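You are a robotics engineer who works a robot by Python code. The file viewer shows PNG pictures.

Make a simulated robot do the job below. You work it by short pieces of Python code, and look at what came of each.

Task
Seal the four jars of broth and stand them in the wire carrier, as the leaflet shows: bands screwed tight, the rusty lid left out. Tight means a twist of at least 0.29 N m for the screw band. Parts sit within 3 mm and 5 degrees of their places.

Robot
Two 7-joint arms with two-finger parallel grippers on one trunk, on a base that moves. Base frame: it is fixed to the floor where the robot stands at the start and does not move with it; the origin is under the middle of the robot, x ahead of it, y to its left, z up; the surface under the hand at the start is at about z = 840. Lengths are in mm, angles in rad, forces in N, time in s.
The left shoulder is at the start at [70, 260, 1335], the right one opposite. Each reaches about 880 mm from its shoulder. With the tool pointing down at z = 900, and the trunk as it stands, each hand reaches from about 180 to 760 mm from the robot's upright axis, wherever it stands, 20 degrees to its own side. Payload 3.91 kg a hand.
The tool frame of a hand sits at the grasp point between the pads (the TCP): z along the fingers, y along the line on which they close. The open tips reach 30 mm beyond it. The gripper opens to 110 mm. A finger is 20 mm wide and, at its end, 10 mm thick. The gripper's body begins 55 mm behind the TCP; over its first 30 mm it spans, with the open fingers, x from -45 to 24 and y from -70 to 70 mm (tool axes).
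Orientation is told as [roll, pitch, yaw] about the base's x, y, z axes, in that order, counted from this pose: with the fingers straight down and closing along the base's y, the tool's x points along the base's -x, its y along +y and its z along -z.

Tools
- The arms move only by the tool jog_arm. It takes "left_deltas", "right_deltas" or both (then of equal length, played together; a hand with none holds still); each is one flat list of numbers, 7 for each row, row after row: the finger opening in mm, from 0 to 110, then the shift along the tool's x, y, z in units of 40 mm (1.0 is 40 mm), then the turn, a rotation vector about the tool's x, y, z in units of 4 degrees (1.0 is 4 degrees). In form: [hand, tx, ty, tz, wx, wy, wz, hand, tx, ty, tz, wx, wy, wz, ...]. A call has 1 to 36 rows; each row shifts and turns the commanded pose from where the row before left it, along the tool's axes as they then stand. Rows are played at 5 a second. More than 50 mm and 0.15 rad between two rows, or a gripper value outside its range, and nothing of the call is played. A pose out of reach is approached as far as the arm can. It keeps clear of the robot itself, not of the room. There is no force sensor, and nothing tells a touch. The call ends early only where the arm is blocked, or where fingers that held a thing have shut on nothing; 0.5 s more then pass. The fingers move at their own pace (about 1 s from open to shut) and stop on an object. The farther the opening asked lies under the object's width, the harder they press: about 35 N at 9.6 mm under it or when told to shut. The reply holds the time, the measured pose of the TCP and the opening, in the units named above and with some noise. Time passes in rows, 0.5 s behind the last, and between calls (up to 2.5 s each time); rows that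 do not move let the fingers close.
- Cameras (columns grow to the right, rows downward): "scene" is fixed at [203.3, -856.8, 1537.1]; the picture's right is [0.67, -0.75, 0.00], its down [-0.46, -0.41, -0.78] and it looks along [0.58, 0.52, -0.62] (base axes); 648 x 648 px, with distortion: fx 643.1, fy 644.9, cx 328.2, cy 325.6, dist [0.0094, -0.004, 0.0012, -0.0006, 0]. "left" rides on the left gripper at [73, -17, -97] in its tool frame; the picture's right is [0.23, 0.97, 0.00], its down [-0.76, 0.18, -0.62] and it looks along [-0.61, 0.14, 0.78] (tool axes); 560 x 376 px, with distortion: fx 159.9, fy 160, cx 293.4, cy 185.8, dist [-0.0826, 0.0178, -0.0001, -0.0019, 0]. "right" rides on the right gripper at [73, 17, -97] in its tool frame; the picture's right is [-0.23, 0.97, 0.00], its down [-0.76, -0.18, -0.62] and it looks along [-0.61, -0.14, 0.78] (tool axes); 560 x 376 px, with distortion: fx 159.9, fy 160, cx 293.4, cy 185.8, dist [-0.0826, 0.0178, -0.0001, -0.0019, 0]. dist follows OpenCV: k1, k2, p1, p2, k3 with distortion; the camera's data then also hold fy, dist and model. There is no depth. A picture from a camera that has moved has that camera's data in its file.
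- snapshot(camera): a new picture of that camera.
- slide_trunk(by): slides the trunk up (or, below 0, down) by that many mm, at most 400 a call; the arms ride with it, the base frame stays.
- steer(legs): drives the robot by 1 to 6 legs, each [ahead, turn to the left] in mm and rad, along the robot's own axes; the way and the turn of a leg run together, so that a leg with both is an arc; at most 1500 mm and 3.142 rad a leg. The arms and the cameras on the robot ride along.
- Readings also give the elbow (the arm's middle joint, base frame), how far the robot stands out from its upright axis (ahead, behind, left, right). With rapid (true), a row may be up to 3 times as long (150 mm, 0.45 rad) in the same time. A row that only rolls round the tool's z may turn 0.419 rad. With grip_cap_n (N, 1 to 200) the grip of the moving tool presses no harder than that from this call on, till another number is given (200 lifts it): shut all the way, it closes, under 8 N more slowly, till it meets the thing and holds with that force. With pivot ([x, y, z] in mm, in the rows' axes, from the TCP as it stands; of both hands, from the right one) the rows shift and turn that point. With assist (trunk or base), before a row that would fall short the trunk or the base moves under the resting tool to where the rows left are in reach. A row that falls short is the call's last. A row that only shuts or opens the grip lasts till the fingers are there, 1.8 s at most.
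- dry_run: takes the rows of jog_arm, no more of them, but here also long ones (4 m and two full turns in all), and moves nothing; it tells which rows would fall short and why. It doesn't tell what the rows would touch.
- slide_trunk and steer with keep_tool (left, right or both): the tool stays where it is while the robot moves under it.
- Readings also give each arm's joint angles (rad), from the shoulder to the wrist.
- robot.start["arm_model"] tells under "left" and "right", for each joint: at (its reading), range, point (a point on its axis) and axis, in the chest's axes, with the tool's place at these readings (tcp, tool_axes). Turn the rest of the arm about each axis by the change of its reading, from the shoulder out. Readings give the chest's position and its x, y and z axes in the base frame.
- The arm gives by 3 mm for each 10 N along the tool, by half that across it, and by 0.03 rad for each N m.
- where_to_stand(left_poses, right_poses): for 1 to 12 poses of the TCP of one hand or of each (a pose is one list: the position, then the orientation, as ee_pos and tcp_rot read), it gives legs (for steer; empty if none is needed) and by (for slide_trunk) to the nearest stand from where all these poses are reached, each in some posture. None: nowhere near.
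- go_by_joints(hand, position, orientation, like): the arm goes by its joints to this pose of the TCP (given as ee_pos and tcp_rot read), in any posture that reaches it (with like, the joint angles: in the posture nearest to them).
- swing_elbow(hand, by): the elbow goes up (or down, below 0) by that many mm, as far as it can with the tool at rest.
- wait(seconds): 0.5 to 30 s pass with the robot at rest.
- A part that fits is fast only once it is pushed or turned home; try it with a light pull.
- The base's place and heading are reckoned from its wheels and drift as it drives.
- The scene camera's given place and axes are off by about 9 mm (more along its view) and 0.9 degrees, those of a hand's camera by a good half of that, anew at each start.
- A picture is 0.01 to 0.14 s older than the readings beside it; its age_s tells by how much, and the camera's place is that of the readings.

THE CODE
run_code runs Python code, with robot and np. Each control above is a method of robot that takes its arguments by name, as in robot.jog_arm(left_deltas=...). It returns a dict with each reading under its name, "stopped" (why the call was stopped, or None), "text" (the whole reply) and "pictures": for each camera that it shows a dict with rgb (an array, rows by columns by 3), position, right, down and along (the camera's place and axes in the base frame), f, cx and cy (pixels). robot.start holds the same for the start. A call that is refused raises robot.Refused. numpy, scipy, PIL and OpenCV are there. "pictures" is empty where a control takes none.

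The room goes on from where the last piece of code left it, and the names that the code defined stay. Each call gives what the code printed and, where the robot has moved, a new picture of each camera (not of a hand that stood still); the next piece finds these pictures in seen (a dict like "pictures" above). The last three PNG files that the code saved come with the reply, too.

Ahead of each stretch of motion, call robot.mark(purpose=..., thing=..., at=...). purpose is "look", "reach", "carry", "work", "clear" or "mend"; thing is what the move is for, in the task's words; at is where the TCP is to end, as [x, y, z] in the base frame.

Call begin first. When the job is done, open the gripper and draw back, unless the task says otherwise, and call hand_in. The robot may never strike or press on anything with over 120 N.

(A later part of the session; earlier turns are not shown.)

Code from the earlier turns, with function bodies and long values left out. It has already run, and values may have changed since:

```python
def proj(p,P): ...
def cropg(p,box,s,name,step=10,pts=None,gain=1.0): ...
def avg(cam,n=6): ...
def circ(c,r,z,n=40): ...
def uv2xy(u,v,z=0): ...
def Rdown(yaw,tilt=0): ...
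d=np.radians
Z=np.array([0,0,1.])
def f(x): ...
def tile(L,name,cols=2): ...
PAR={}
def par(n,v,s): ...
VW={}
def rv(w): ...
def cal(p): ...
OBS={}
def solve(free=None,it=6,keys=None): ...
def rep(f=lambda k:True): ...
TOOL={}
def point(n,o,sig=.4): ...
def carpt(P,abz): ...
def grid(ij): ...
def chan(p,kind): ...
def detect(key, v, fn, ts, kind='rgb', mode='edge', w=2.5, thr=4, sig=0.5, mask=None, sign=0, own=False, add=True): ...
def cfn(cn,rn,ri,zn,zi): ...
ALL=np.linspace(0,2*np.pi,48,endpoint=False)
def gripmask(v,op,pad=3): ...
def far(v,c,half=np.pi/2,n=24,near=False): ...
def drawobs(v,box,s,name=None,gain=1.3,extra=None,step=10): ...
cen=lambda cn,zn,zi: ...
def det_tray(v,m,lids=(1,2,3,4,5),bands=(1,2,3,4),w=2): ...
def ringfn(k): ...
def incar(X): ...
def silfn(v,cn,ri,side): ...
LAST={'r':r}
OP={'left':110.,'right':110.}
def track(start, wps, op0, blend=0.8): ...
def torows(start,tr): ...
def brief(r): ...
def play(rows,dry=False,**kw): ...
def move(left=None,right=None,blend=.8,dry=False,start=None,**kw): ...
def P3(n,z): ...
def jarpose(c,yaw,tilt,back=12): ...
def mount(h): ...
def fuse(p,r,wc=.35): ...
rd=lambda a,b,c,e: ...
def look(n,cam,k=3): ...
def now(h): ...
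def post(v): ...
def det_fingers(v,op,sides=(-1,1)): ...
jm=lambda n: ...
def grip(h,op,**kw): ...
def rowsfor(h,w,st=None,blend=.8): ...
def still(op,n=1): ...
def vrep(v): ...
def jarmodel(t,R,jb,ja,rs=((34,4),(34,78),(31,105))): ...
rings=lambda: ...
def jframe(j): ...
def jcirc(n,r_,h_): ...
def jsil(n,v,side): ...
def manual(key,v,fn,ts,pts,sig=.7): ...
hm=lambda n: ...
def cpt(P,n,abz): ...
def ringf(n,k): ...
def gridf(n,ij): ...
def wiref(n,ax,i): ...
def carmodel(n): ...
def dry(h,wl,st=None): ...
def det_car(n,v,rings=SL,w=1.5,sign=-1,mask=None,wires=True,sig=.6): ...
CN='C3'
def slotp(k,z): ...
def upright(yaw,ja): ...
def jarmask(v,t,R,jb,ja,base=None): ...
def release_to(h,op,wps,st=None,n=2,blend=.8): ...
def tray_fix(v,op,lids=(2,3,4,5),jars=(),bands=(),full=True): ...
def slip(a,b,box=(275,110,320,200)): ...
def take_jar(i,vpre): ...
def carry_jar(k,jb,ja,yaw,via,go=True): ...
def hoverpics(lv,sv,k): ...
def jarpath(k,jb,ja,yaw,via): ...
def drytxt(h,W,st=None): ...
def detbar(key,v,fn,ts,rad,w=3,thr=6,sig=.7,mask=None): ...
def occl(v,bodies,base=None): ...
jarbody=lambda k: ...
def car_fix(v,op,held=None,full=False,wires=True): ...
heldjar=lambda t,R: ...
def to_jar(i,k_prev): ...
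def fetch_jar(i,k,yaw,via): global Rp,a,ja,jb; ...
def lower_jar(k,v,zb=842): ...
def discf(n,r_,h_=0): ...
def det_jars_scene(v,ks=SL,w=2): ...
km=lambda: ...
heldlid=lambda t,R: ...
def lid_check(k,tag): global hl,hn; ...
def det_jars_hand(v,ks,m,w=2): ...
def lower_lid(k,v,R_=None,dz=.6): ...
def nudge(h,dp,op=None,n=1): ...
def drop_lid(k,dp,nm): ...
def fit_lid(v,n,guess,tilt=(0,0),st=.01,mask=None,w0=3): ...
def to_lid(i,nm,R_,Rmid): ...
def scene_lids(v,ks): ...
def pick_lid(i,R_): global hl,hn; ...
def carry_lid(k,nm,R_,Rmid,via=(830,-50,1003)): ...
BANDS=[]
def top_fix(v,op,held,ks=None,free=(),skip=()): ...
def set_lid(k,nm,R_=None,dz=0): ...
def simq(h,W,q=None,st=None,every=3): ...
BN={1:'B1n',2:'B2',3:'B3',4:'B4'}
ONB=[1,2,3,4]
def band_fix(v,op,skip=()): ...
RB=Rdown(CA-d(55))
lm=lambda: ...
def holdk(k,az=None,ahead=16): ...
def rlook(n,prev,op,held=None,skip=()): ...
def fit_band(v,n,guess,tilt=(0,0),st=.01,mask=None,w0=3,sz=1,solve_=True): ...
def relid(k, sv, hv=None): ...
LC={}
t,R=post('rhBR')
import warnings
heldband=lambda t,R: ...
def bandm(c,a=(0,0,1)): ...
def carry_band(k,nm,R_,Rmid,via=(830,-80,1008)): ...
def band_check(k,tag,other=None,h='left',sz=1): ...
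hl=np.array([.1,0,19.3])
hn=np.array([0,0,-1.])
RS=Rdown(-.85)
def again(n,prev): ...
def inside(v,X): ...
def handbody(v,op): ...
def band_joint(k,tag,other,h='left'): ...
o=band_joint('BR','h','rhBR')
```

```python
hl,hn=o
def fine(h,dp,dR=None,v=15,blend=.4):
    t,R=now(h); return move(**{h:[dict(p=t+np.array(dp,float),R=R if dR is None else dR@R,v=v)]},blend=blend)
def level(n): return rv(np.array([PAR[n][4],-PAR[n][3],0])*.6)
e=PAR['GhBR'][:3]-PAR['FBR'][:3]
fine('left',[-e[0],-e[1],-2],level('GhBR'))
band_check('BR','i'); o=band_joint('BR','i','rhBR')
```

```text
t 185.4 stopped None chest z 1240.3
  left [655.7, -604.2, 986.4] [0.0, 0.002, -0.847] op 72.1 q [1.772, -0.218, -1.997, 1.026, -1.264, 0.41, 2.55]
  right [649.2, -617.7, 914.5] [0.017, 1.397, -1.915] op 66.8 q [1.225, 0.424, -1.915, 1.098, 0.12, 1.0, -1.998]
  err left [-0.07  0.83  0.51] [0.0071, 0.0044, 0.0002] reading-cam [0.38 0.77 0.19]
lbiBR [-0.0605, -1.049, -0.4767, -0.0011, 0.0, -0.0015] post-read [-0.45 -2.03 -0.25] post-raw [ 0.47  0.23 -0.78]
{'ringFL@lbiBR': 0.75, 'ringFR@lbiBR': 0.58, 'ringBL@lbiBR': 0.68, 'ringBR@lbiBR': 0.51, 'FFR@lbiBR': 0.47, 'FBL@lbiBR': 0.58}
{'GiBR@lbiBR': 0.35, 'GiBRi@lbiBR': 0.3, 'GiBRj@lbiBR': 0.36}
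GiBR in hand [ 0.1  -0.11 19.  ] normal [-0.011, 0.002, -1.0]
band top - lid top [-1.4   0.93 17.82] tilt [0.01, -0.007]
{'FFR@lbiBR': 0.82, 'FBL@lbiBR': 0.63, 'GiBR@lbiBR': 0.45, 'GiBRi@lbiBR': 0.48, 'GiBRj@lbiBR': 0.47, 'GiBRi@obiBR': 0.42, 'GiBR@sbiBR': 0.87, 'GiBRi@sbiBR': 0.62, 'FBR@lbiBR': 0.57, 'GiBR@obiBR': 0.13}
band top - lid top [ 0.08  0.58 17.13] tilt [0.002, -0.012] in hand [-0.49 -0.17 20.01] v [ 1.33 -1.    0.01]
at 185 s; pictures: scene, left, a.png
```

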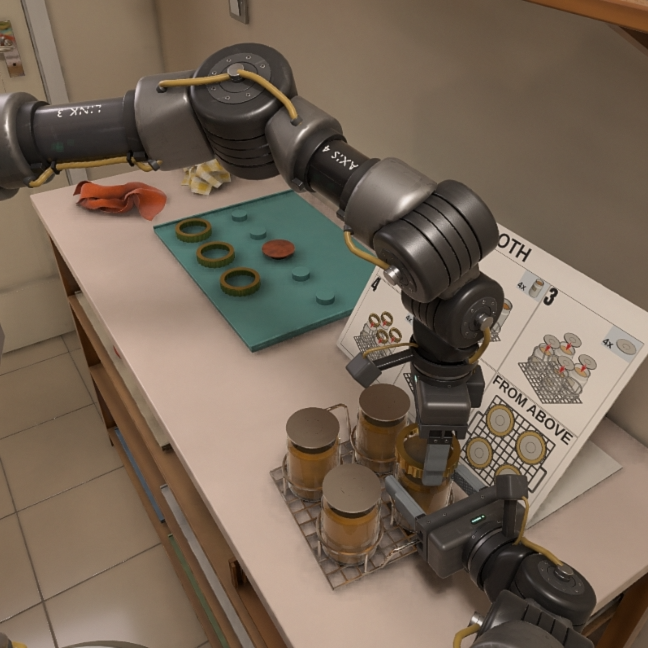

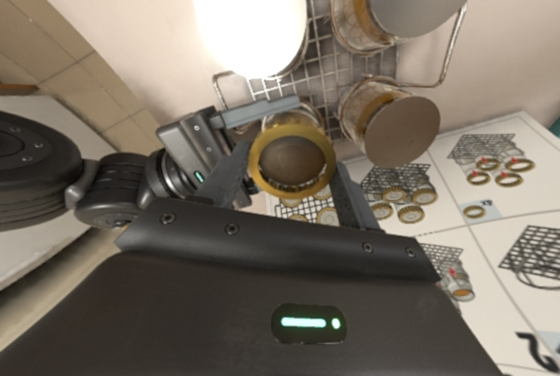

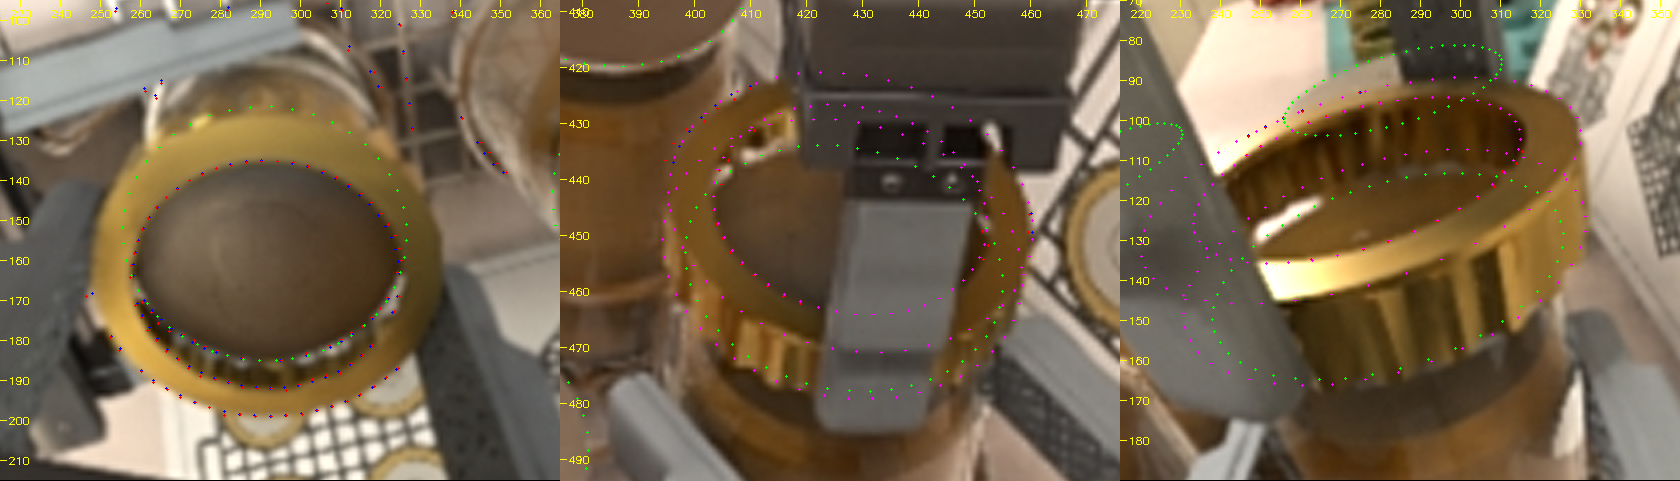

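```python
fine('left',[0,-.5,-12.5],v=12)
band_check('BR','j'); o=band_joint('BR','j','rhBR')
```

```text
t 187.1 stopped None chest z 1240.0
  left [655.3, -606.2, 977.9] [-0.001, 0.002, -0.847] op 72.3 q [1.752, -0.222, -2.004, 1.012, -1.255, 0.4, 2.543]
  right [649.3, -617.7, 914.4] [0.04, 1.398, -1.898] op 67.2 q [1.22, 0.421, -1.913, 1.093, 0.124, 1.004, -2.0]
  err left [ 0.3  -0.64  3.84] [-0.0012, -0.0009, -0.0005] reading-cam [ 0.2  -0.33  0.03]
lbjBR [-0.4062, -0.8199, -0.7848, -0.0006, 0.0002, -0.0007] post-read [-0.07 -0.85 -0.75] post-raw [-1.17 -1.04 -0.82]
{'ringFR@lbjBR': 0.58, 'ringBL@lbjBR': 0.72, 'ringBR@lbjBR': 0.42, 'FFR@lbjBR': 0.12, 'FBL@lbjBR': 0.55, 'ringFL@lbjBR': 0.71}
{'GjBR@lbjBR': 0.3, 'GjBRi@lbjBR': 0.27, 'GjBRj@lbjBR': 0.52}
GjBR in hand [ 0.97 -0.09 18.92] normal [-0.009, 0.003, -1.0]
band top - lid top [-1.97  0.77  8.89] tilt [0.009, -0.005]
{'FFR@lbjBR': 0.35, 'FBL@lbjBR': 0.61, 'GjBR@lbjBR': 0.27, 'GjBRi@lbjBR': 0.46, 'GjBRj@lbjBR': 0.52, 'GjBRi@objBR': 0.58, 'GjBR@sbjBR': 0.66, 'GjBRi@sbjBR': 0.17, 'GjBR@objBR': 0.12}
band top - lid top [-0.97  0.23  7.87] tilt [0.008, -0.004] in hand [ 0.41 -0.01 19.7 ] v [ 0.35 -1.25 -0.84]
at 187 s; pictures: scene, left, a.png
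```

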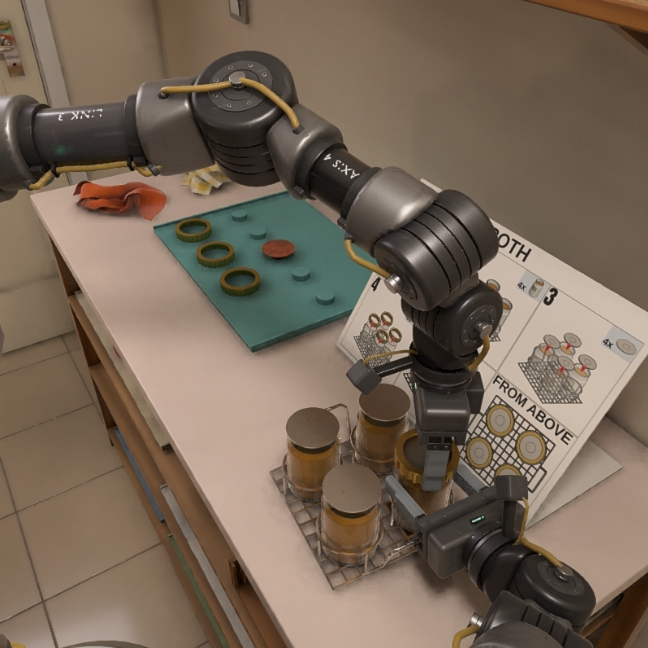

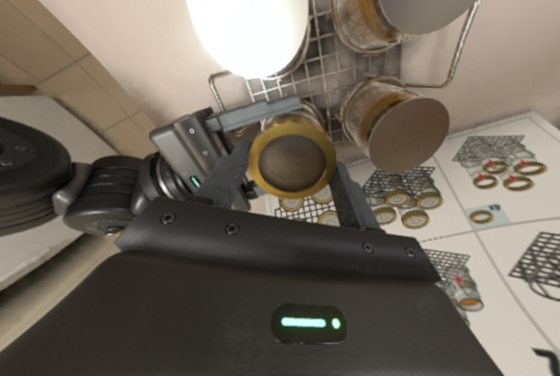

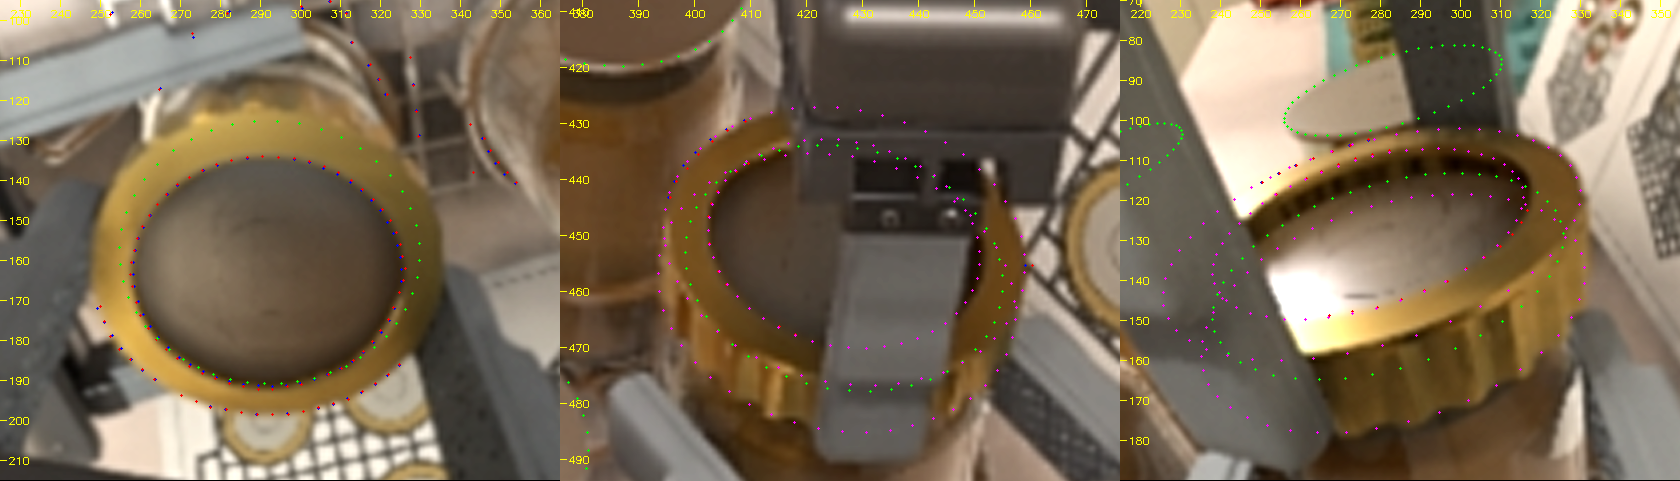

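```python
def turnrows(h,deg,dz=0,step=8.,op=None):
    n=int(np.ceil(abs(deg)/step))+1; w=np.ones(n); w[0]=w[-1]=.5; w/=w.sum()
    return np.array([[OP[h] if op is None else op,0,0,dz*x/40,0,0,deg*x/4] for x in w])
def yawof(R): return np.arctan2(-R[1,0],-R[0,0])
SC={}
def screw_start(h):
    t,R=now(h); SC.update(h=h,y0=yawof(R),z0=t[2],p0=t,deg=0,dz=0)
def wrap(a): return (a+np.pi)%(2*np.pi)-np.pi
def screw(deg,dz=0,step=8.,**kw):
    h=SC['h']; rows=turnrows(h,deg,dz,step)
    r=robot.jog_arm(**{h+'_deltas':rows.ravel().tolist()},**kw); LAST['r']=r; SC['deg']+=deg; SC['dz']+=dz
    t,R=now(h); o='left' if h=='right' else 'right'; lag=wrap(yawof(R)-SC['y0']+d(SC['deg'])); _,Ro_=now(o)
    print(f"t {r['time_s']} stopped {r['stopped']} deg {SC['deg']} fed {SC['dz']:.1f} sunk {SC['z0']-t[2]:.2f} lag {lag:.4f} xy {t[:2]-SC['p0'][:2]} op {r[h+'_opening']} j7 {r[h+'_joint angles'][6]} | holder op {r[o+'_opening']} pos {r[o+'_ee_pos']} az {np.arctan2(Ro_[1,2],Ro_[0,2]):.4f}")
    return lag
def pics3(k,name='a.png',extra=None):
    c=proj(cal('s0'),slotp(k,940))[0].astype(int); L=[cropg(avg('left',2),(215,80,365,225),3.6,None,gain=1.2),cropg(avg('scene',2),(c[0]-55,c[1]-50,c[0]+55,c[1]+56),4.9,None,gain=1.3),cropg(avg('right',2),(215,80,365,225),3.6,None,gain=1.2)]
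    if name: tile((extra or [])+L,name,3)
    return L
print(robot.dry_run(left_deltas=[0,0,0,0.01,0,0,30/4]*10)['text'])
robot.mark(purpose='work',thing='first screw band',at=[*PAR['FBR'][:2].tolist(),971])
L0=pics3('BR',None); screw_start('left'); screw(120,.5); L1=pics3('BR',extra=L0)
```

```text
every row is in reach
t 190.7 stopped None deg 120 fed 0.5 sunk 1.65 lag 0.0022 xy [-0.25 -0.15] op 72.2 j7 0.611 | holder op 67.2 pos [650.6, -618.4, 914.3] az 1.2013
at 191 s; pictures: scene, left, a.png
```

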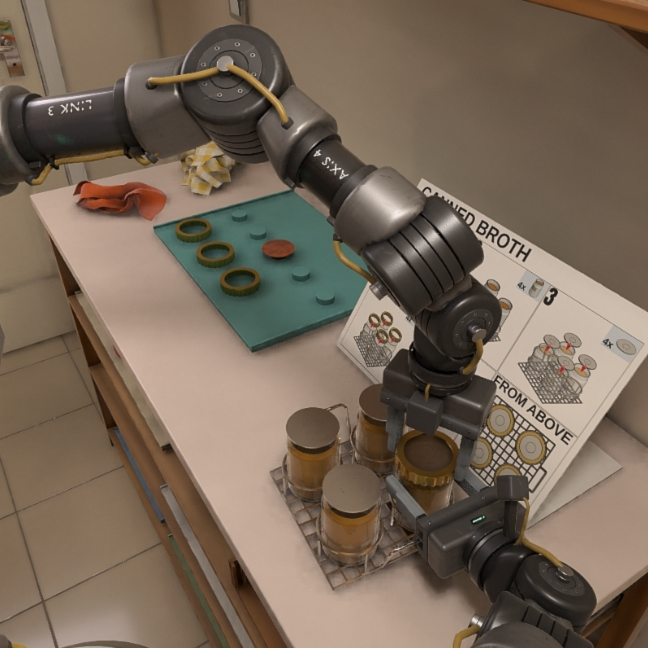

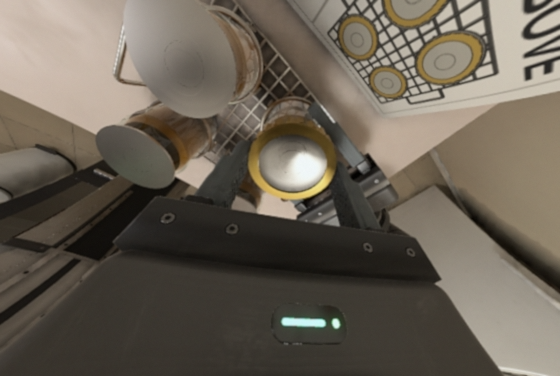

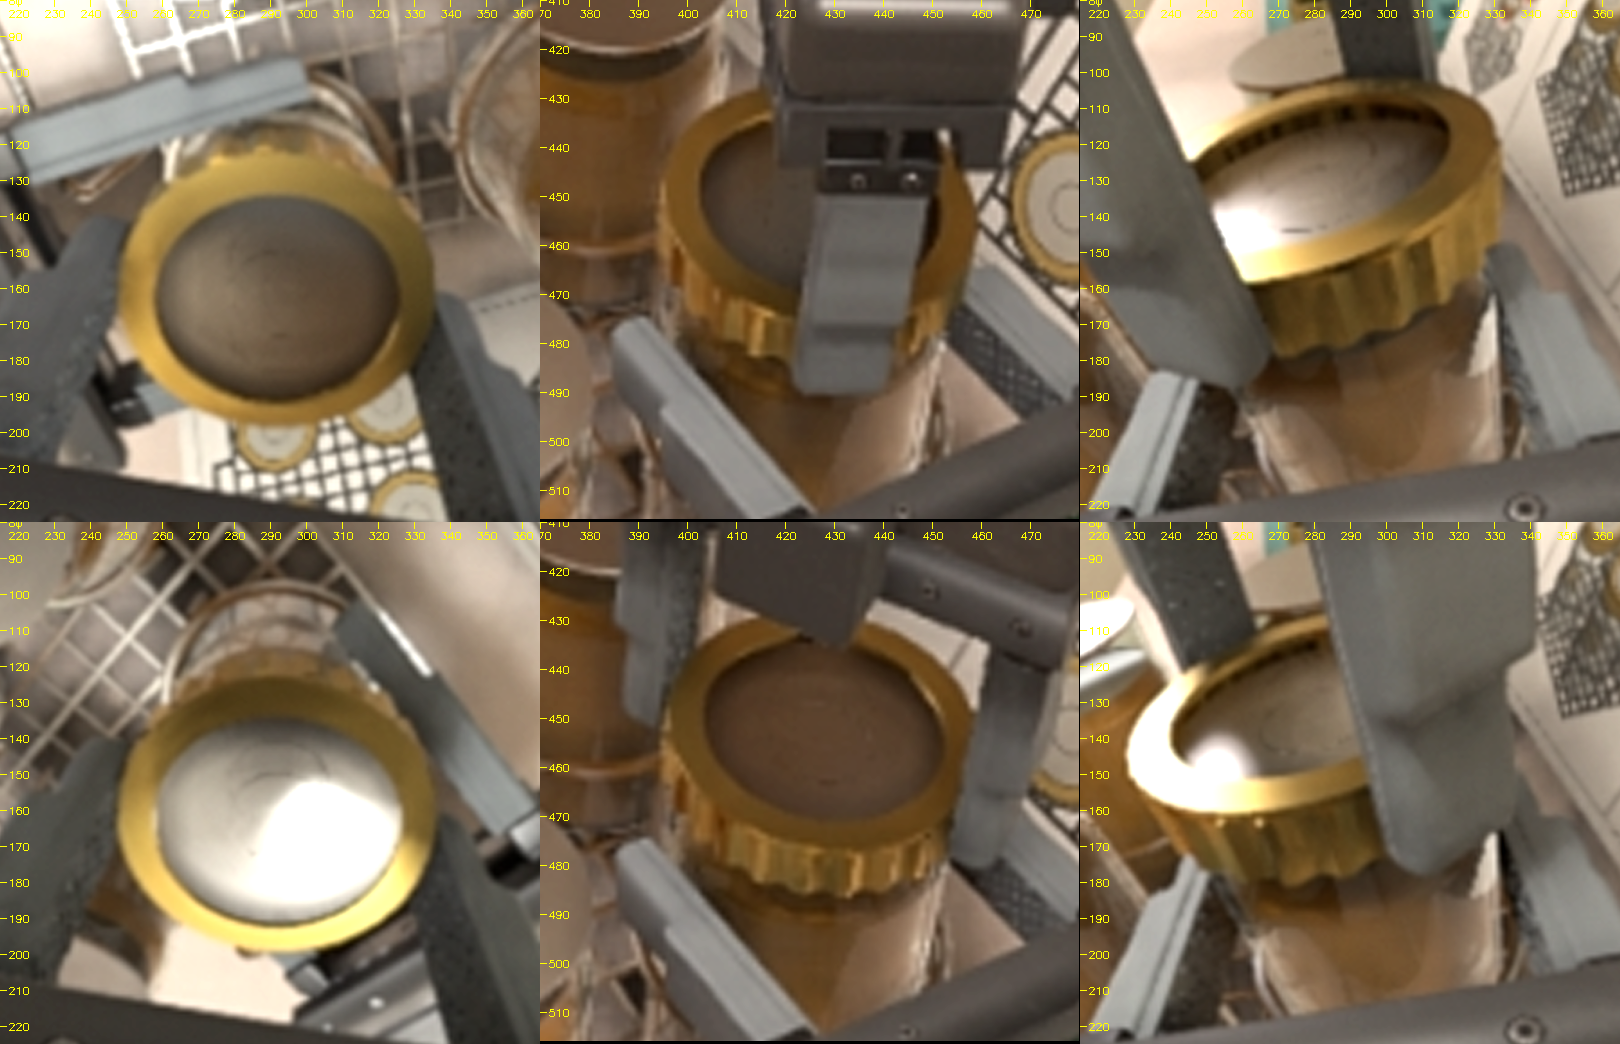

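```python
lag=screw(140,1.4)
while lag<.012 and LAST['r']['left_joint angles'][6]>-2.45: lag=screw(28,.25)
L2=pics3('BR',extra=L1)
```

```text
t 194.8 stopped None deg 260 fed 1.9 sunk 3.95 lag 0.0057 xy [-1.08  1.01] op 72.2 j7 -1.833 | holder op 67.2 pos [649.2, -619.6, 914.6] az 1.2011
t 196.1 stopped None deg 288 fed 2.1 sunk 4.20 lag 0.0030 xy [-0.68  0.91] op 72.2 j7 -2.314 | holder op 67.2 pos [648.9, -619.2, 914.6] az 1.2018
t 197.5 stopped None deg 316 fed 2.4 sunk 4.92 lag -0.0048 xy [-0.41 -0.56] op 72.2 j7 -2.709 | holder op 67.2 pos [648.9, -619.3, 913.6] az 1.2009
at 198 s; pictures: scene, left, a.png
```

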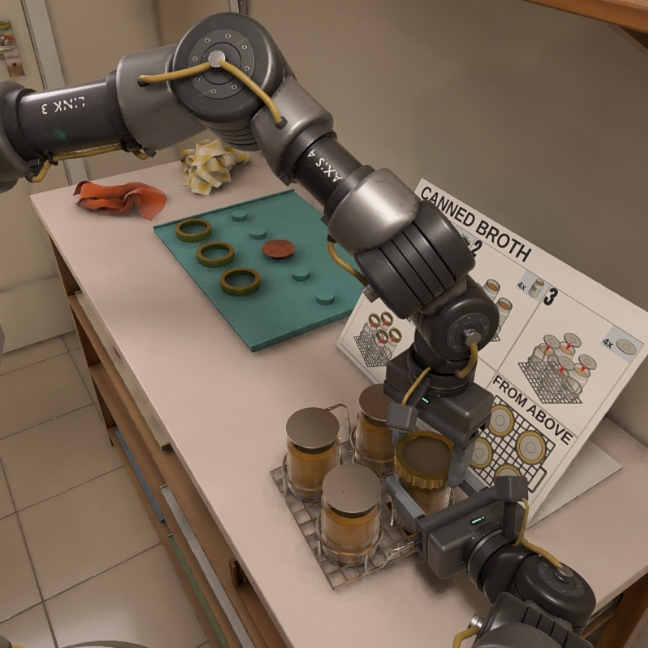

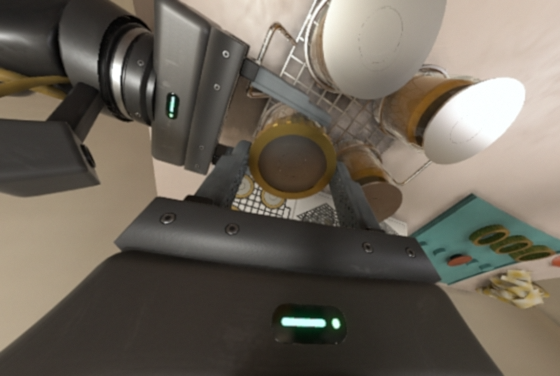

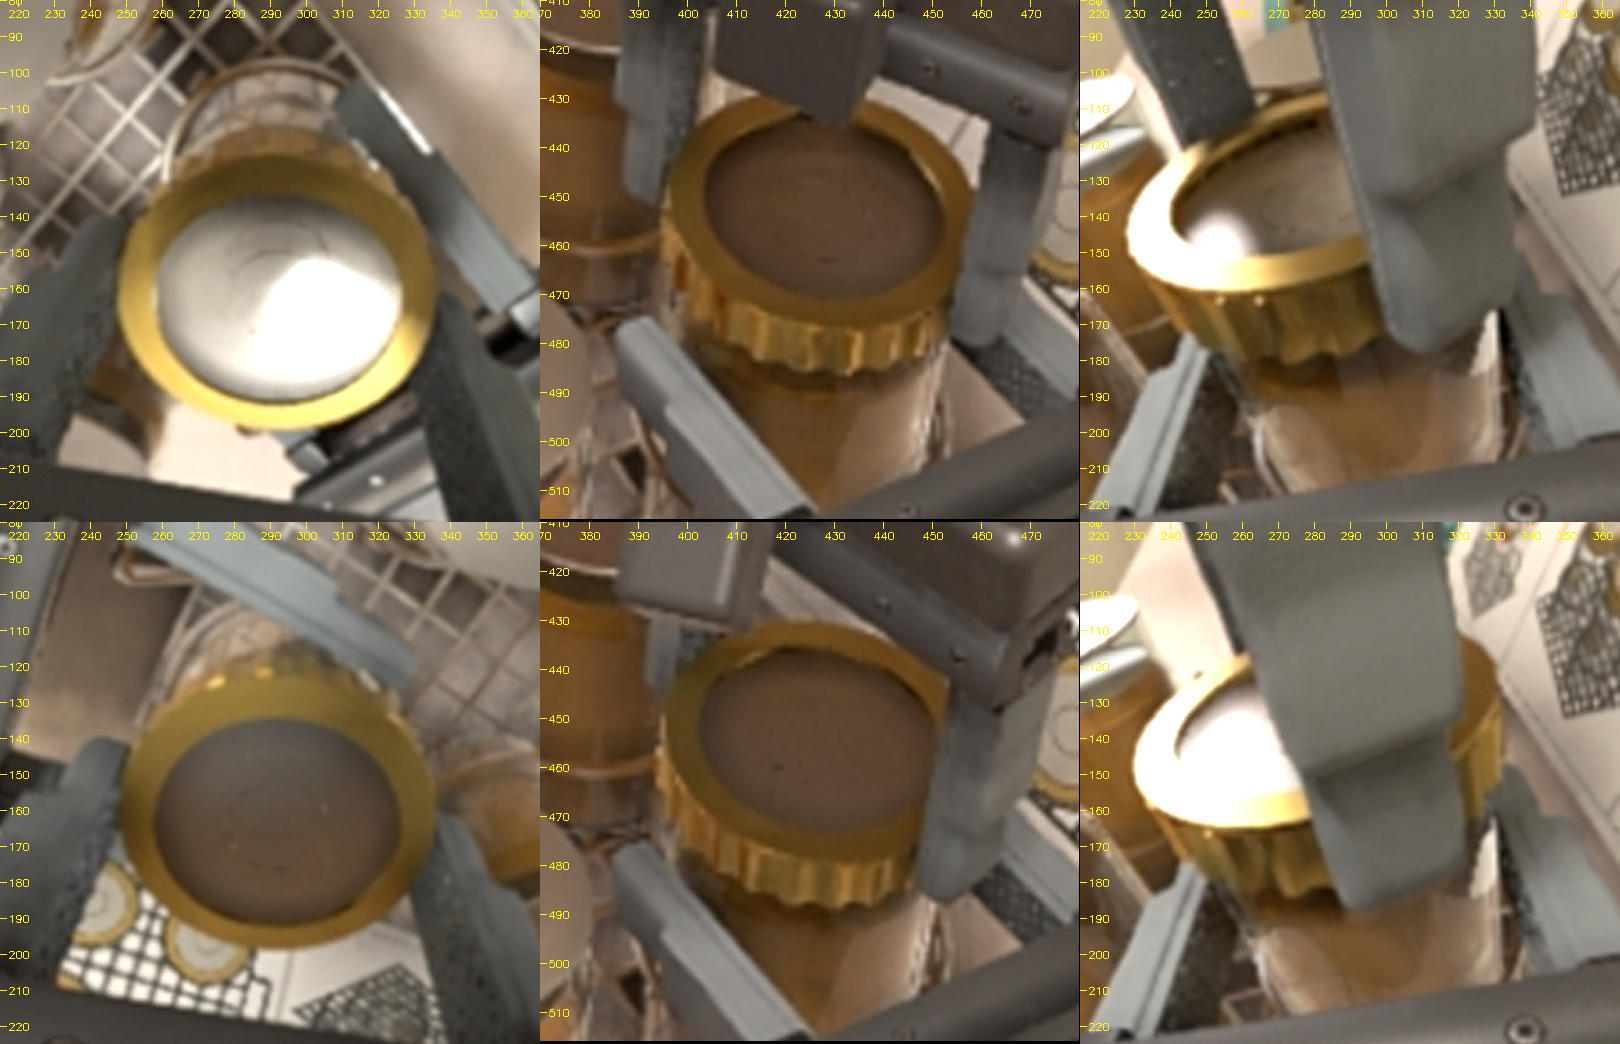

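```python
def regrip(h,deg,cap=15):
    play({h:np.vstack([still(86,2),turnrows(h,-deg,0,22,86),still(86,1)])})
    play({h:still(0,5)},grip_cap_n=cap); screw_start(h)
regrip('left',270)
L3=pics3('BR',None)
lag=screw(30,.8)
while lag<.012 and SC['deg']<85: lag=screw(30,.4)
L4=pics3('BR',extra=L3)
```

```text
t 201.4 stopped None chest z 1239.8
  left [655.9, -606.1, 972.0] [0.004, -0.003, -1.649] op 86.4 q [1.73, -0.216, -1.97, 1.004, -1.279, 0.358, 1.723]
  right [649.0, -619.2, 913.6] [0.039, 1.4, -1.896] op 66.9 q [1.22, 0.424, -1.913, 1.096, 0.126, 1.004, -2.0]
t 203.3 stopped None chest z 1239.8
  left [656.0, -605.7, 971.0] [-0.003, 0.0, -1.647] op 72.4 q [1.728, -0.218, -1.97, 0.998, -1.283, 0.363, 1.721]
  right [649.6, -617.5, 914.7] [0.016, 1.398, -1.921] op 66.9 q [1.222, 0.422, -1.911, 1.094, 0.122, 1.002, -1.997]
t 204.6 stopped None deg 30 fed 0.8 sunk 0.11 lag 0.0024 xy [-0.48 -0.67] op 72.4 j7 1.288 | holder op 66.9 pos [649.3, -618.0, 914.6] az 1.2015
t 205.9 stopped None deg 60 fed 1.2 sunk 0.87 lag 0.0022 xy [-1.32 -0.14] op 72.4 j7 0.845 | holder op 66.9 pos [649.2, -617.6, 914.6] az 1.2002
t 207.4 stopped None deg 90 fed 1.6 sunk 0.88 lag -0.0050 xy [-1.94 -0.03] op 72.4 j7 0.314 | holder op 66.9 pos [649.3, -617.5, 914.6] az 1.2008
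at 207 s; pictures: scene, left, a.png
```

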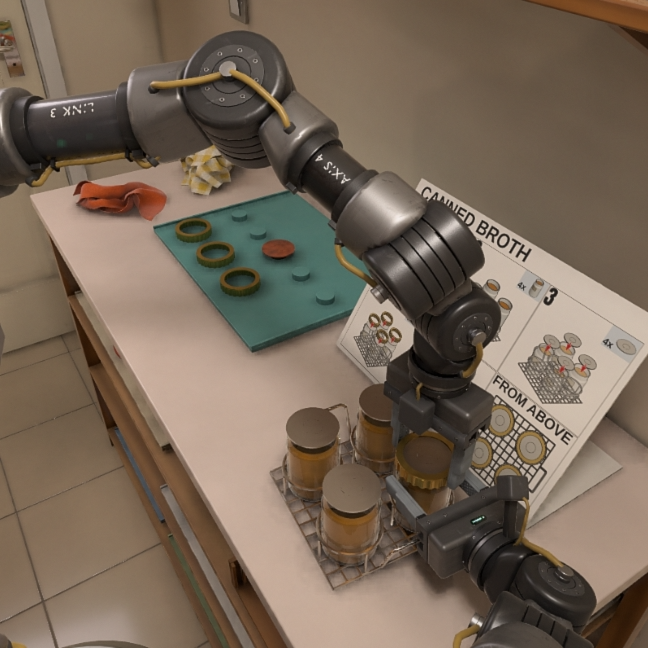

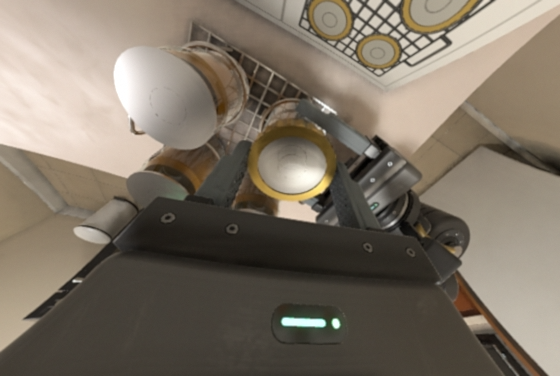

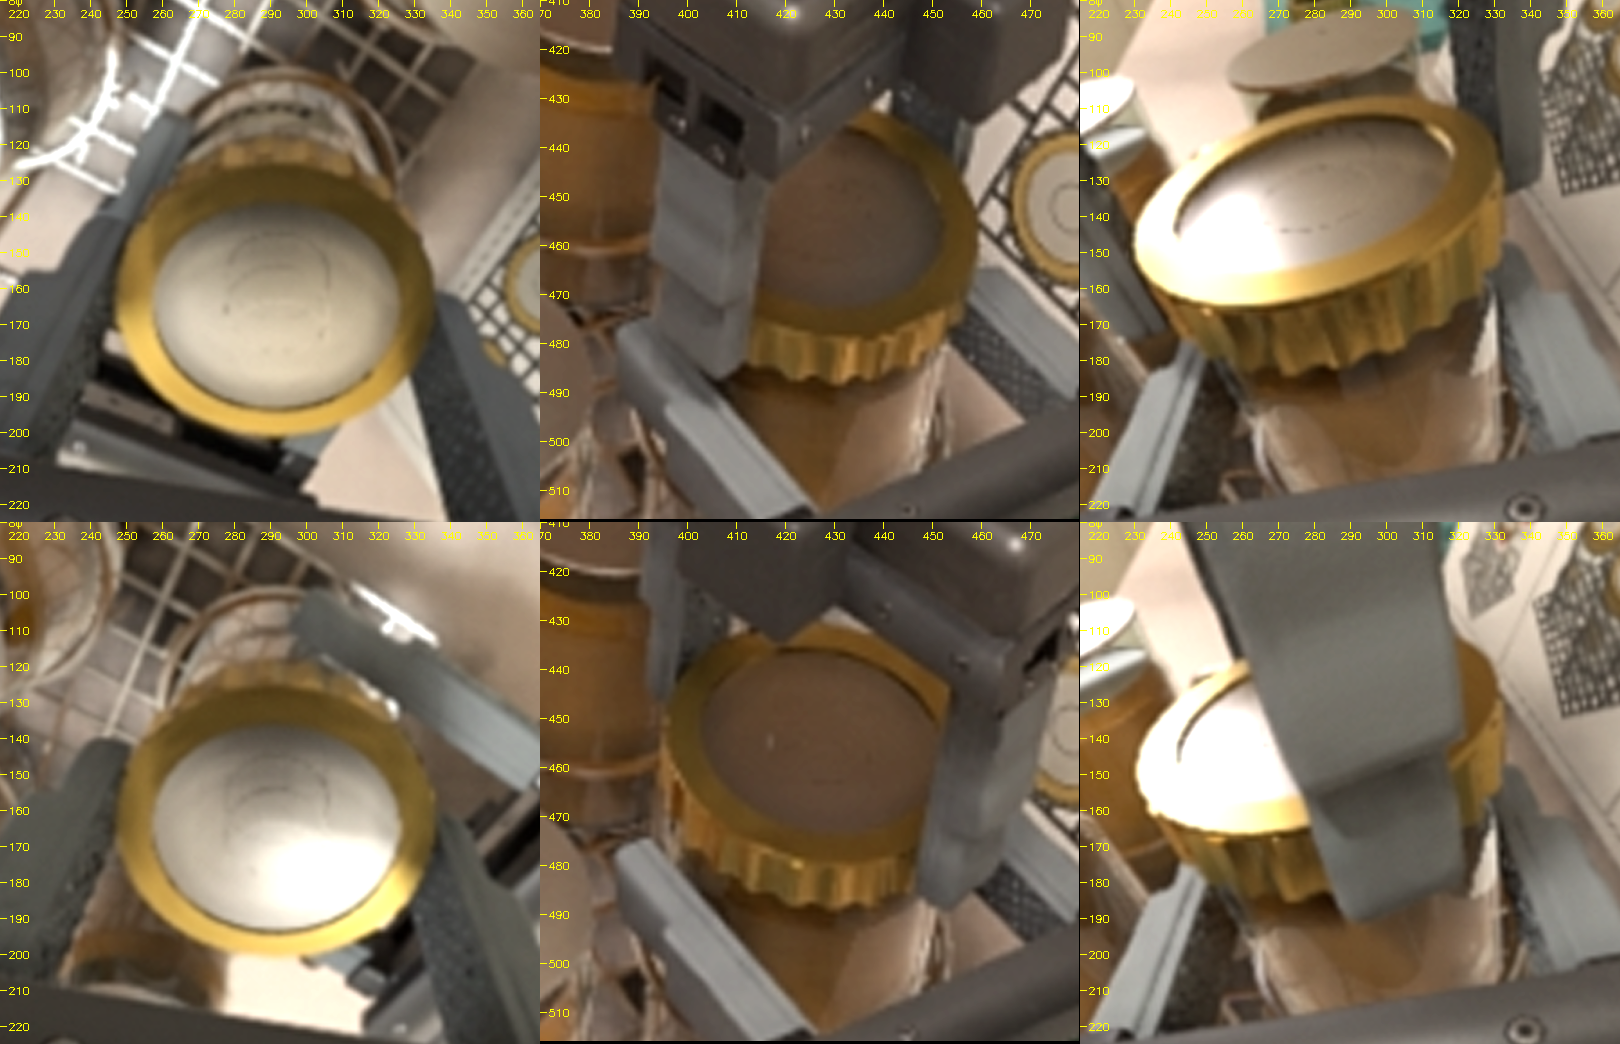

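```python
cnt=[0]
def band_h(k,other,z0=952,h='left'):
    cnt[0]+=1; ov=f'oh{cnt[0]}'; again(ov,other); n=f'Hh{cnt[0]}'; par(n,np.r_[PAR['F'+k][:2]+[-.3,0],z0,0,0],[1,1,5,.003,.003])
    t,R=now(h); fb=[np.array([[x,s*(36+y),z] for x in(-15,15) for y in(-4,19) for z in np.linspace(-30,33,8)])@R.T+t for s in(-1,1)]; m=occl(ov,fb)
    for w in(4,2.5,1.5):
        detect(n,ov,discf(n,37),far(ov,PAR[n],1.3),w=w,mask=m); detect(n+'o',ov,discf(n,37),far(ov,PAR[n],1.2,near=True),w=w,mask=m); solve([n],2)
    for q in(n,n+'o'): OBS.pop((q,ov),None)
    print('   band top - lid top',PAR[n][:3]-PAR['F'+k][:3]); return PAR[n][2]
z=band_h('BR','rhBR')
while lag<.012 and SC['deg']<205:
    lag=screw(30,.35); z=band_h('BR','rhBR',z)
L5=pics3('BR',extra=L4)
```

```text
band top - lid top [-0.17  0.6   2.64]
t 208.6 stopped None deg 120 fed 2.0 sunk 0.96 lag 0.0002 xy [-1.12  0.24] op 72.4 j7 -0.176 | holder op 66.9 pos [649.3, -617.2, 914.7] az 1.1996
   band top - lid top [-0.5   0.07  2.54]
t 210.0 stopped None deg 150 fed 2.3 sunk 1.78 lag 0.0129 xy [-0.73 -1.03] op 72.9 j7 -0.719 | holder op 66.9 pos [650.1, -617.3, 914.5] az 1.1916
   band top - lid top [-0.04  1.02  1.65]
at 210 s; pictures: scene, left, a.png
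```

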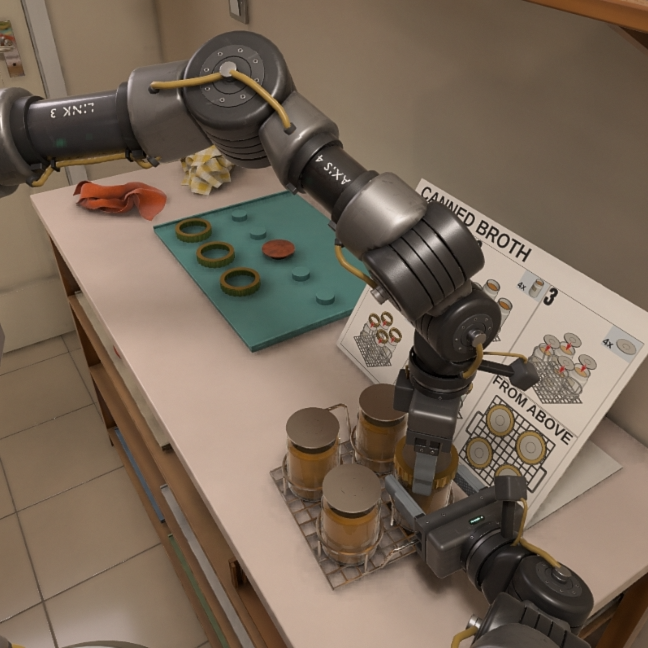

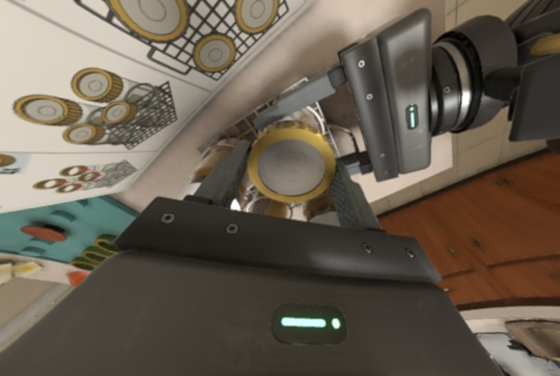

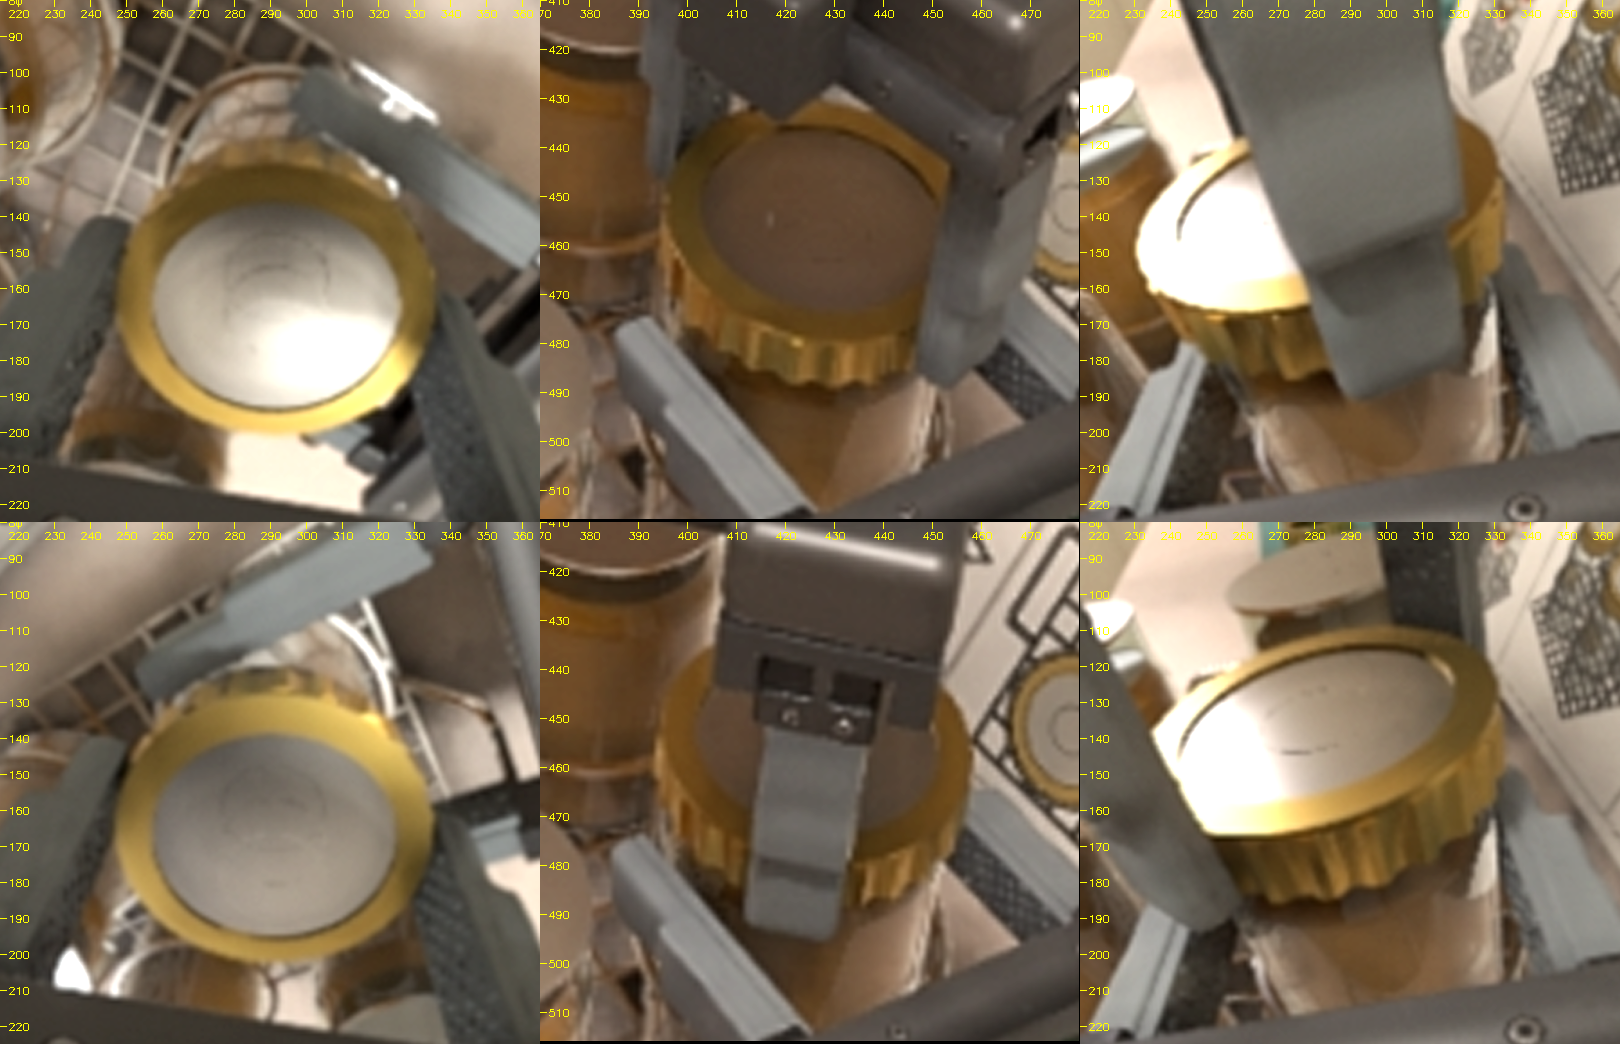

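```python
play({'left':still(0,2)},grip_cap_n=28)
lag=screw(16,0,step=4); z=band_h('BR','rhBR',z)
L6=pics3('BR',extra=L5)
```

```text
t 210.5 stopped None chest z 1240.2
  left [655.8, -606.5, 969.2] [0.006, 0.004, 2.023] op 72.3 q [1.824, -0.241, -2.187, 1.101, -1.044, 0.513, -0.724]
  right [650.2, -617.2, 914.6] [0.039, 1.399, -1.909] op 66.9 q [1.222, 0.429, -1.911, 1.112, 0.126, 0.983, -1.998]
t 211.9 stopped None deg 166 fed 2.3 sunk 1.88 lag 0.0261 xy [-0.37 -0.59] op 71.9 j7 -0.979 | holder op 66.9 pos [650.5, -617.8, 914.5] az 1.1764
   band top - lid top [-0.12  1.22  1.57]
at 212 s; pictures: scene, left, a.png
```

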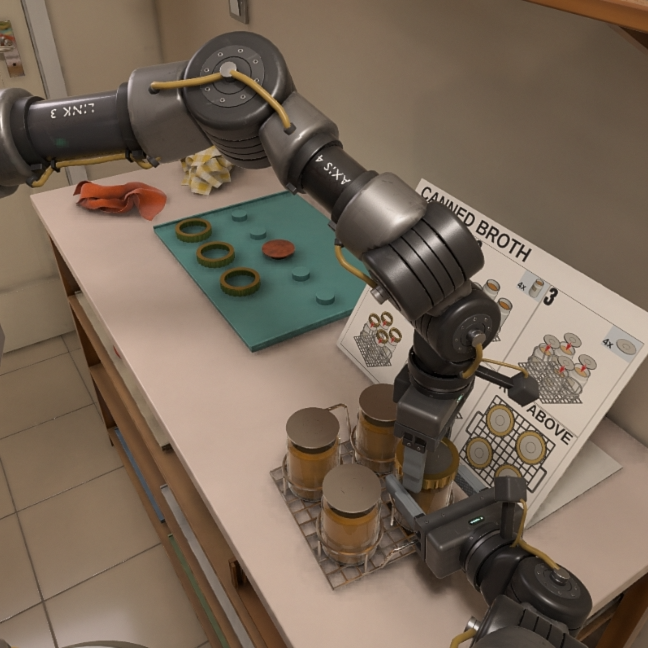

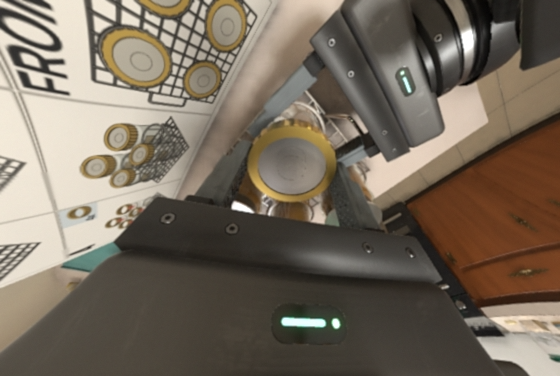

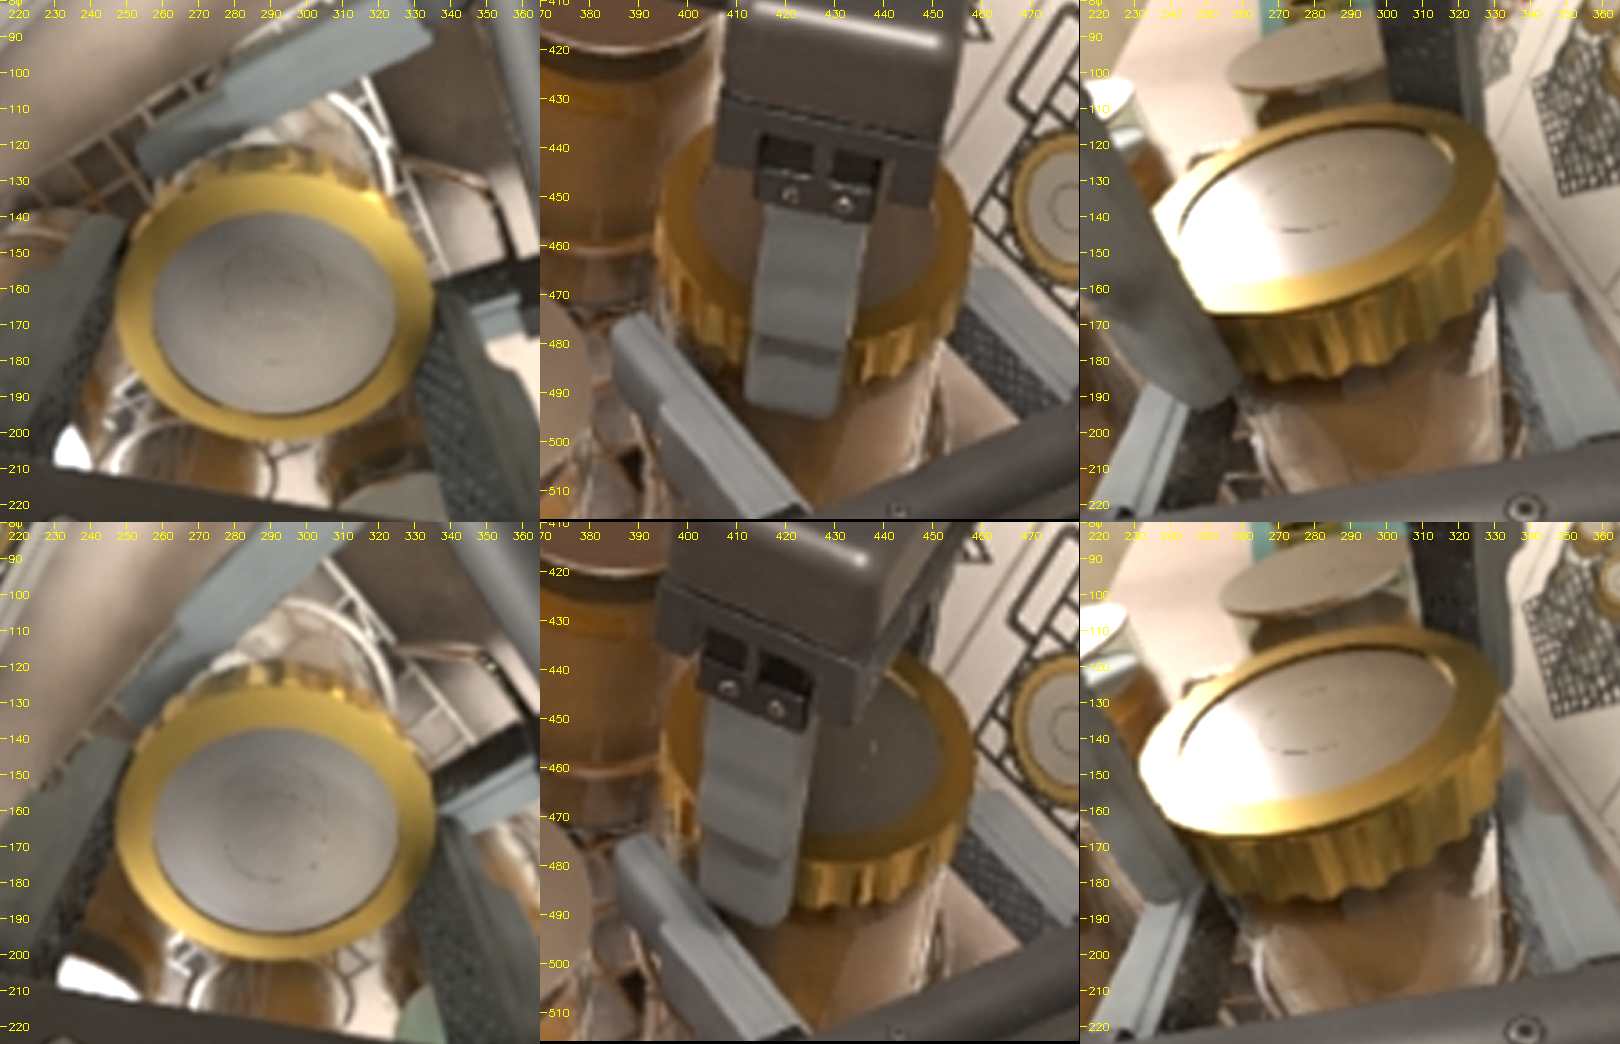

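```python
t,R=now('left'); robot.mark(purpose='clear',thing='first screw band',at=(t+Z*35).tolist())
play({'left':still(88,3),'right':np.vstack([still(0,2),still(84,2)])}); BANDS.append('BR')
def to_band_path(i,R_):
    t,R=now('left'); g=P3(BN[i],862.1+19.8); y0=yawof(R); y1=yawof(R_); dy=(y1-y0)%(2*np.pi)
    return [dict(p=t+Z*30,v=110),dict(p=uv2xy(800,-170,1005),R=Rdown(y0+dy*.45),op=92,w=.73),dict(p=g+Z*60,R=R_,w=.73),dict(p=g+Z*25,v=90)],g
WL,g=to_band_path(2,RB); n_,tx=drytxt('left',WL); print(n_,tx); assert 'every' in tx
off=PAR['v_rhBR'][:3]; t,R=now('right'); st=(t+off,R); hp,Rh=holdk('FR')
WR=[dict(p=st[0]-R[:,2]*80,v=100),dict(p=hp-Rh[:,2]*80,R=Rh,v=110),dict(p=hp-Rh[:,2]*55,v=70)]
n_,tx=drytxt('right',WR+[dict(p=hp)],st); print(n_,tx); assert 'every' in tx
robot.mark(purpose='reach',thing='second screw band',at=g.tolist())
r=move(left=WL,right=WR,start={'right':st})
look('lB2','left'); look('sB2','scene'); band_fix('lB2',92); t,R=post('lB2'); print(R.T@(P3('B2',862.1)-t))
rlook('rpFR','rhBR',84); t,R=post('rpFR'); print('jar in hand',R.T@(P3('KFR',910)-t))
c,a_=fit_band('sB2','ZBR',P3('FBR',950.4),st=.003,sz=.1); print('BR band - slot',c-slotp('BR',948.7))
tile([drawobs('rpFR',(200,60,420,230),3.5,None,gain=1.1,extra=[carmodel(CN),lm()]),drawobs('sB2',(370,410,480,560),4,None,extra=[carmodel(CN)])],'a.png')
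```

```text
t 213.5 stopped None chest z 1239.2
  left [656.8, -606.1, 969.3] [0.004, 0.004, 1.737] op 87.8 q [1.829, -0.243, -2.201, 1.103, -1.031, 0.524, -1.004]
  right [649.1, -618.2, 915.1] [0.034, 1.398, -1.898] op 83.9 q [1.223, 0.424, -1.913, 1.096, 0.124, 1.005, -1.998]
30 every row is in reach
16 every row is in reach
t 219.8 stopped None chest z 1240.1
  left [833.3, -71.6, 908.3] [0.006, 0.005, -1.332] op 91.9 q [1.747, 1.171, -2.075, 1.742, -1.223, 0.002, 1.354]
  right [538.0, -632.5, 921.9] [0.036, 1.401, -1.9] op 83.9 q [1.278, 0.71, -2.028, 1.531, 0.14, 0.862, -2.107]
  err left [-1.32 -0.47  1.61] [0.0053, -0.0065, -0.0066] reading-cam [-0.26  0.57  0.21]
  err right [-1.06  5.17 -0.38] [0.0011, -0.0062, -0.0012] reading-cam [-0.15  0.62 -0.54]
lB2 [1.1643, 0.3737, -0.4007, -0.0009, 0.0002, 0.0001] post-read [ 0.53  0.4  -0.14] post-raw [ 2.3   0.07 -0.74]
{'L3@lB2': 0.19, 'L3n@lB2': 0.58, 'B2@lB2': 0.41, 'B2i@lB2': 0.35, 'B3@lB2': 0.38, 'B3i@lB2': 0.64}
[ 0.01 -0.12 46.06]
rpFR [0.9858, -5.3421, -0.3387, 0.0006, 0.0, 0.0031] post-read [ 0.32 -4.5  -0.24] post-raw [ 1.42 -6.62 -0.38]
{'ringFR@rpFR': 0.37, 'ringBL@rpFR': 0.55, 'ringBR@rpFR': 0.42, 'FFR@rpFR': 0.33, 'FBL@rpFR': 0.3, 'FFL@rpFR': 0.39}
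jar in hand [ 0.42  0.69 71.05]
{'ZBR@sB2': 0.24, 'ZBRi@sB2': 0.28, 'ZBRj@sB2': 0.5}
BR band - slot [-1.54 -1.13  1.7 ]
at 220 s; pictures: scene, right, left, a.png
```

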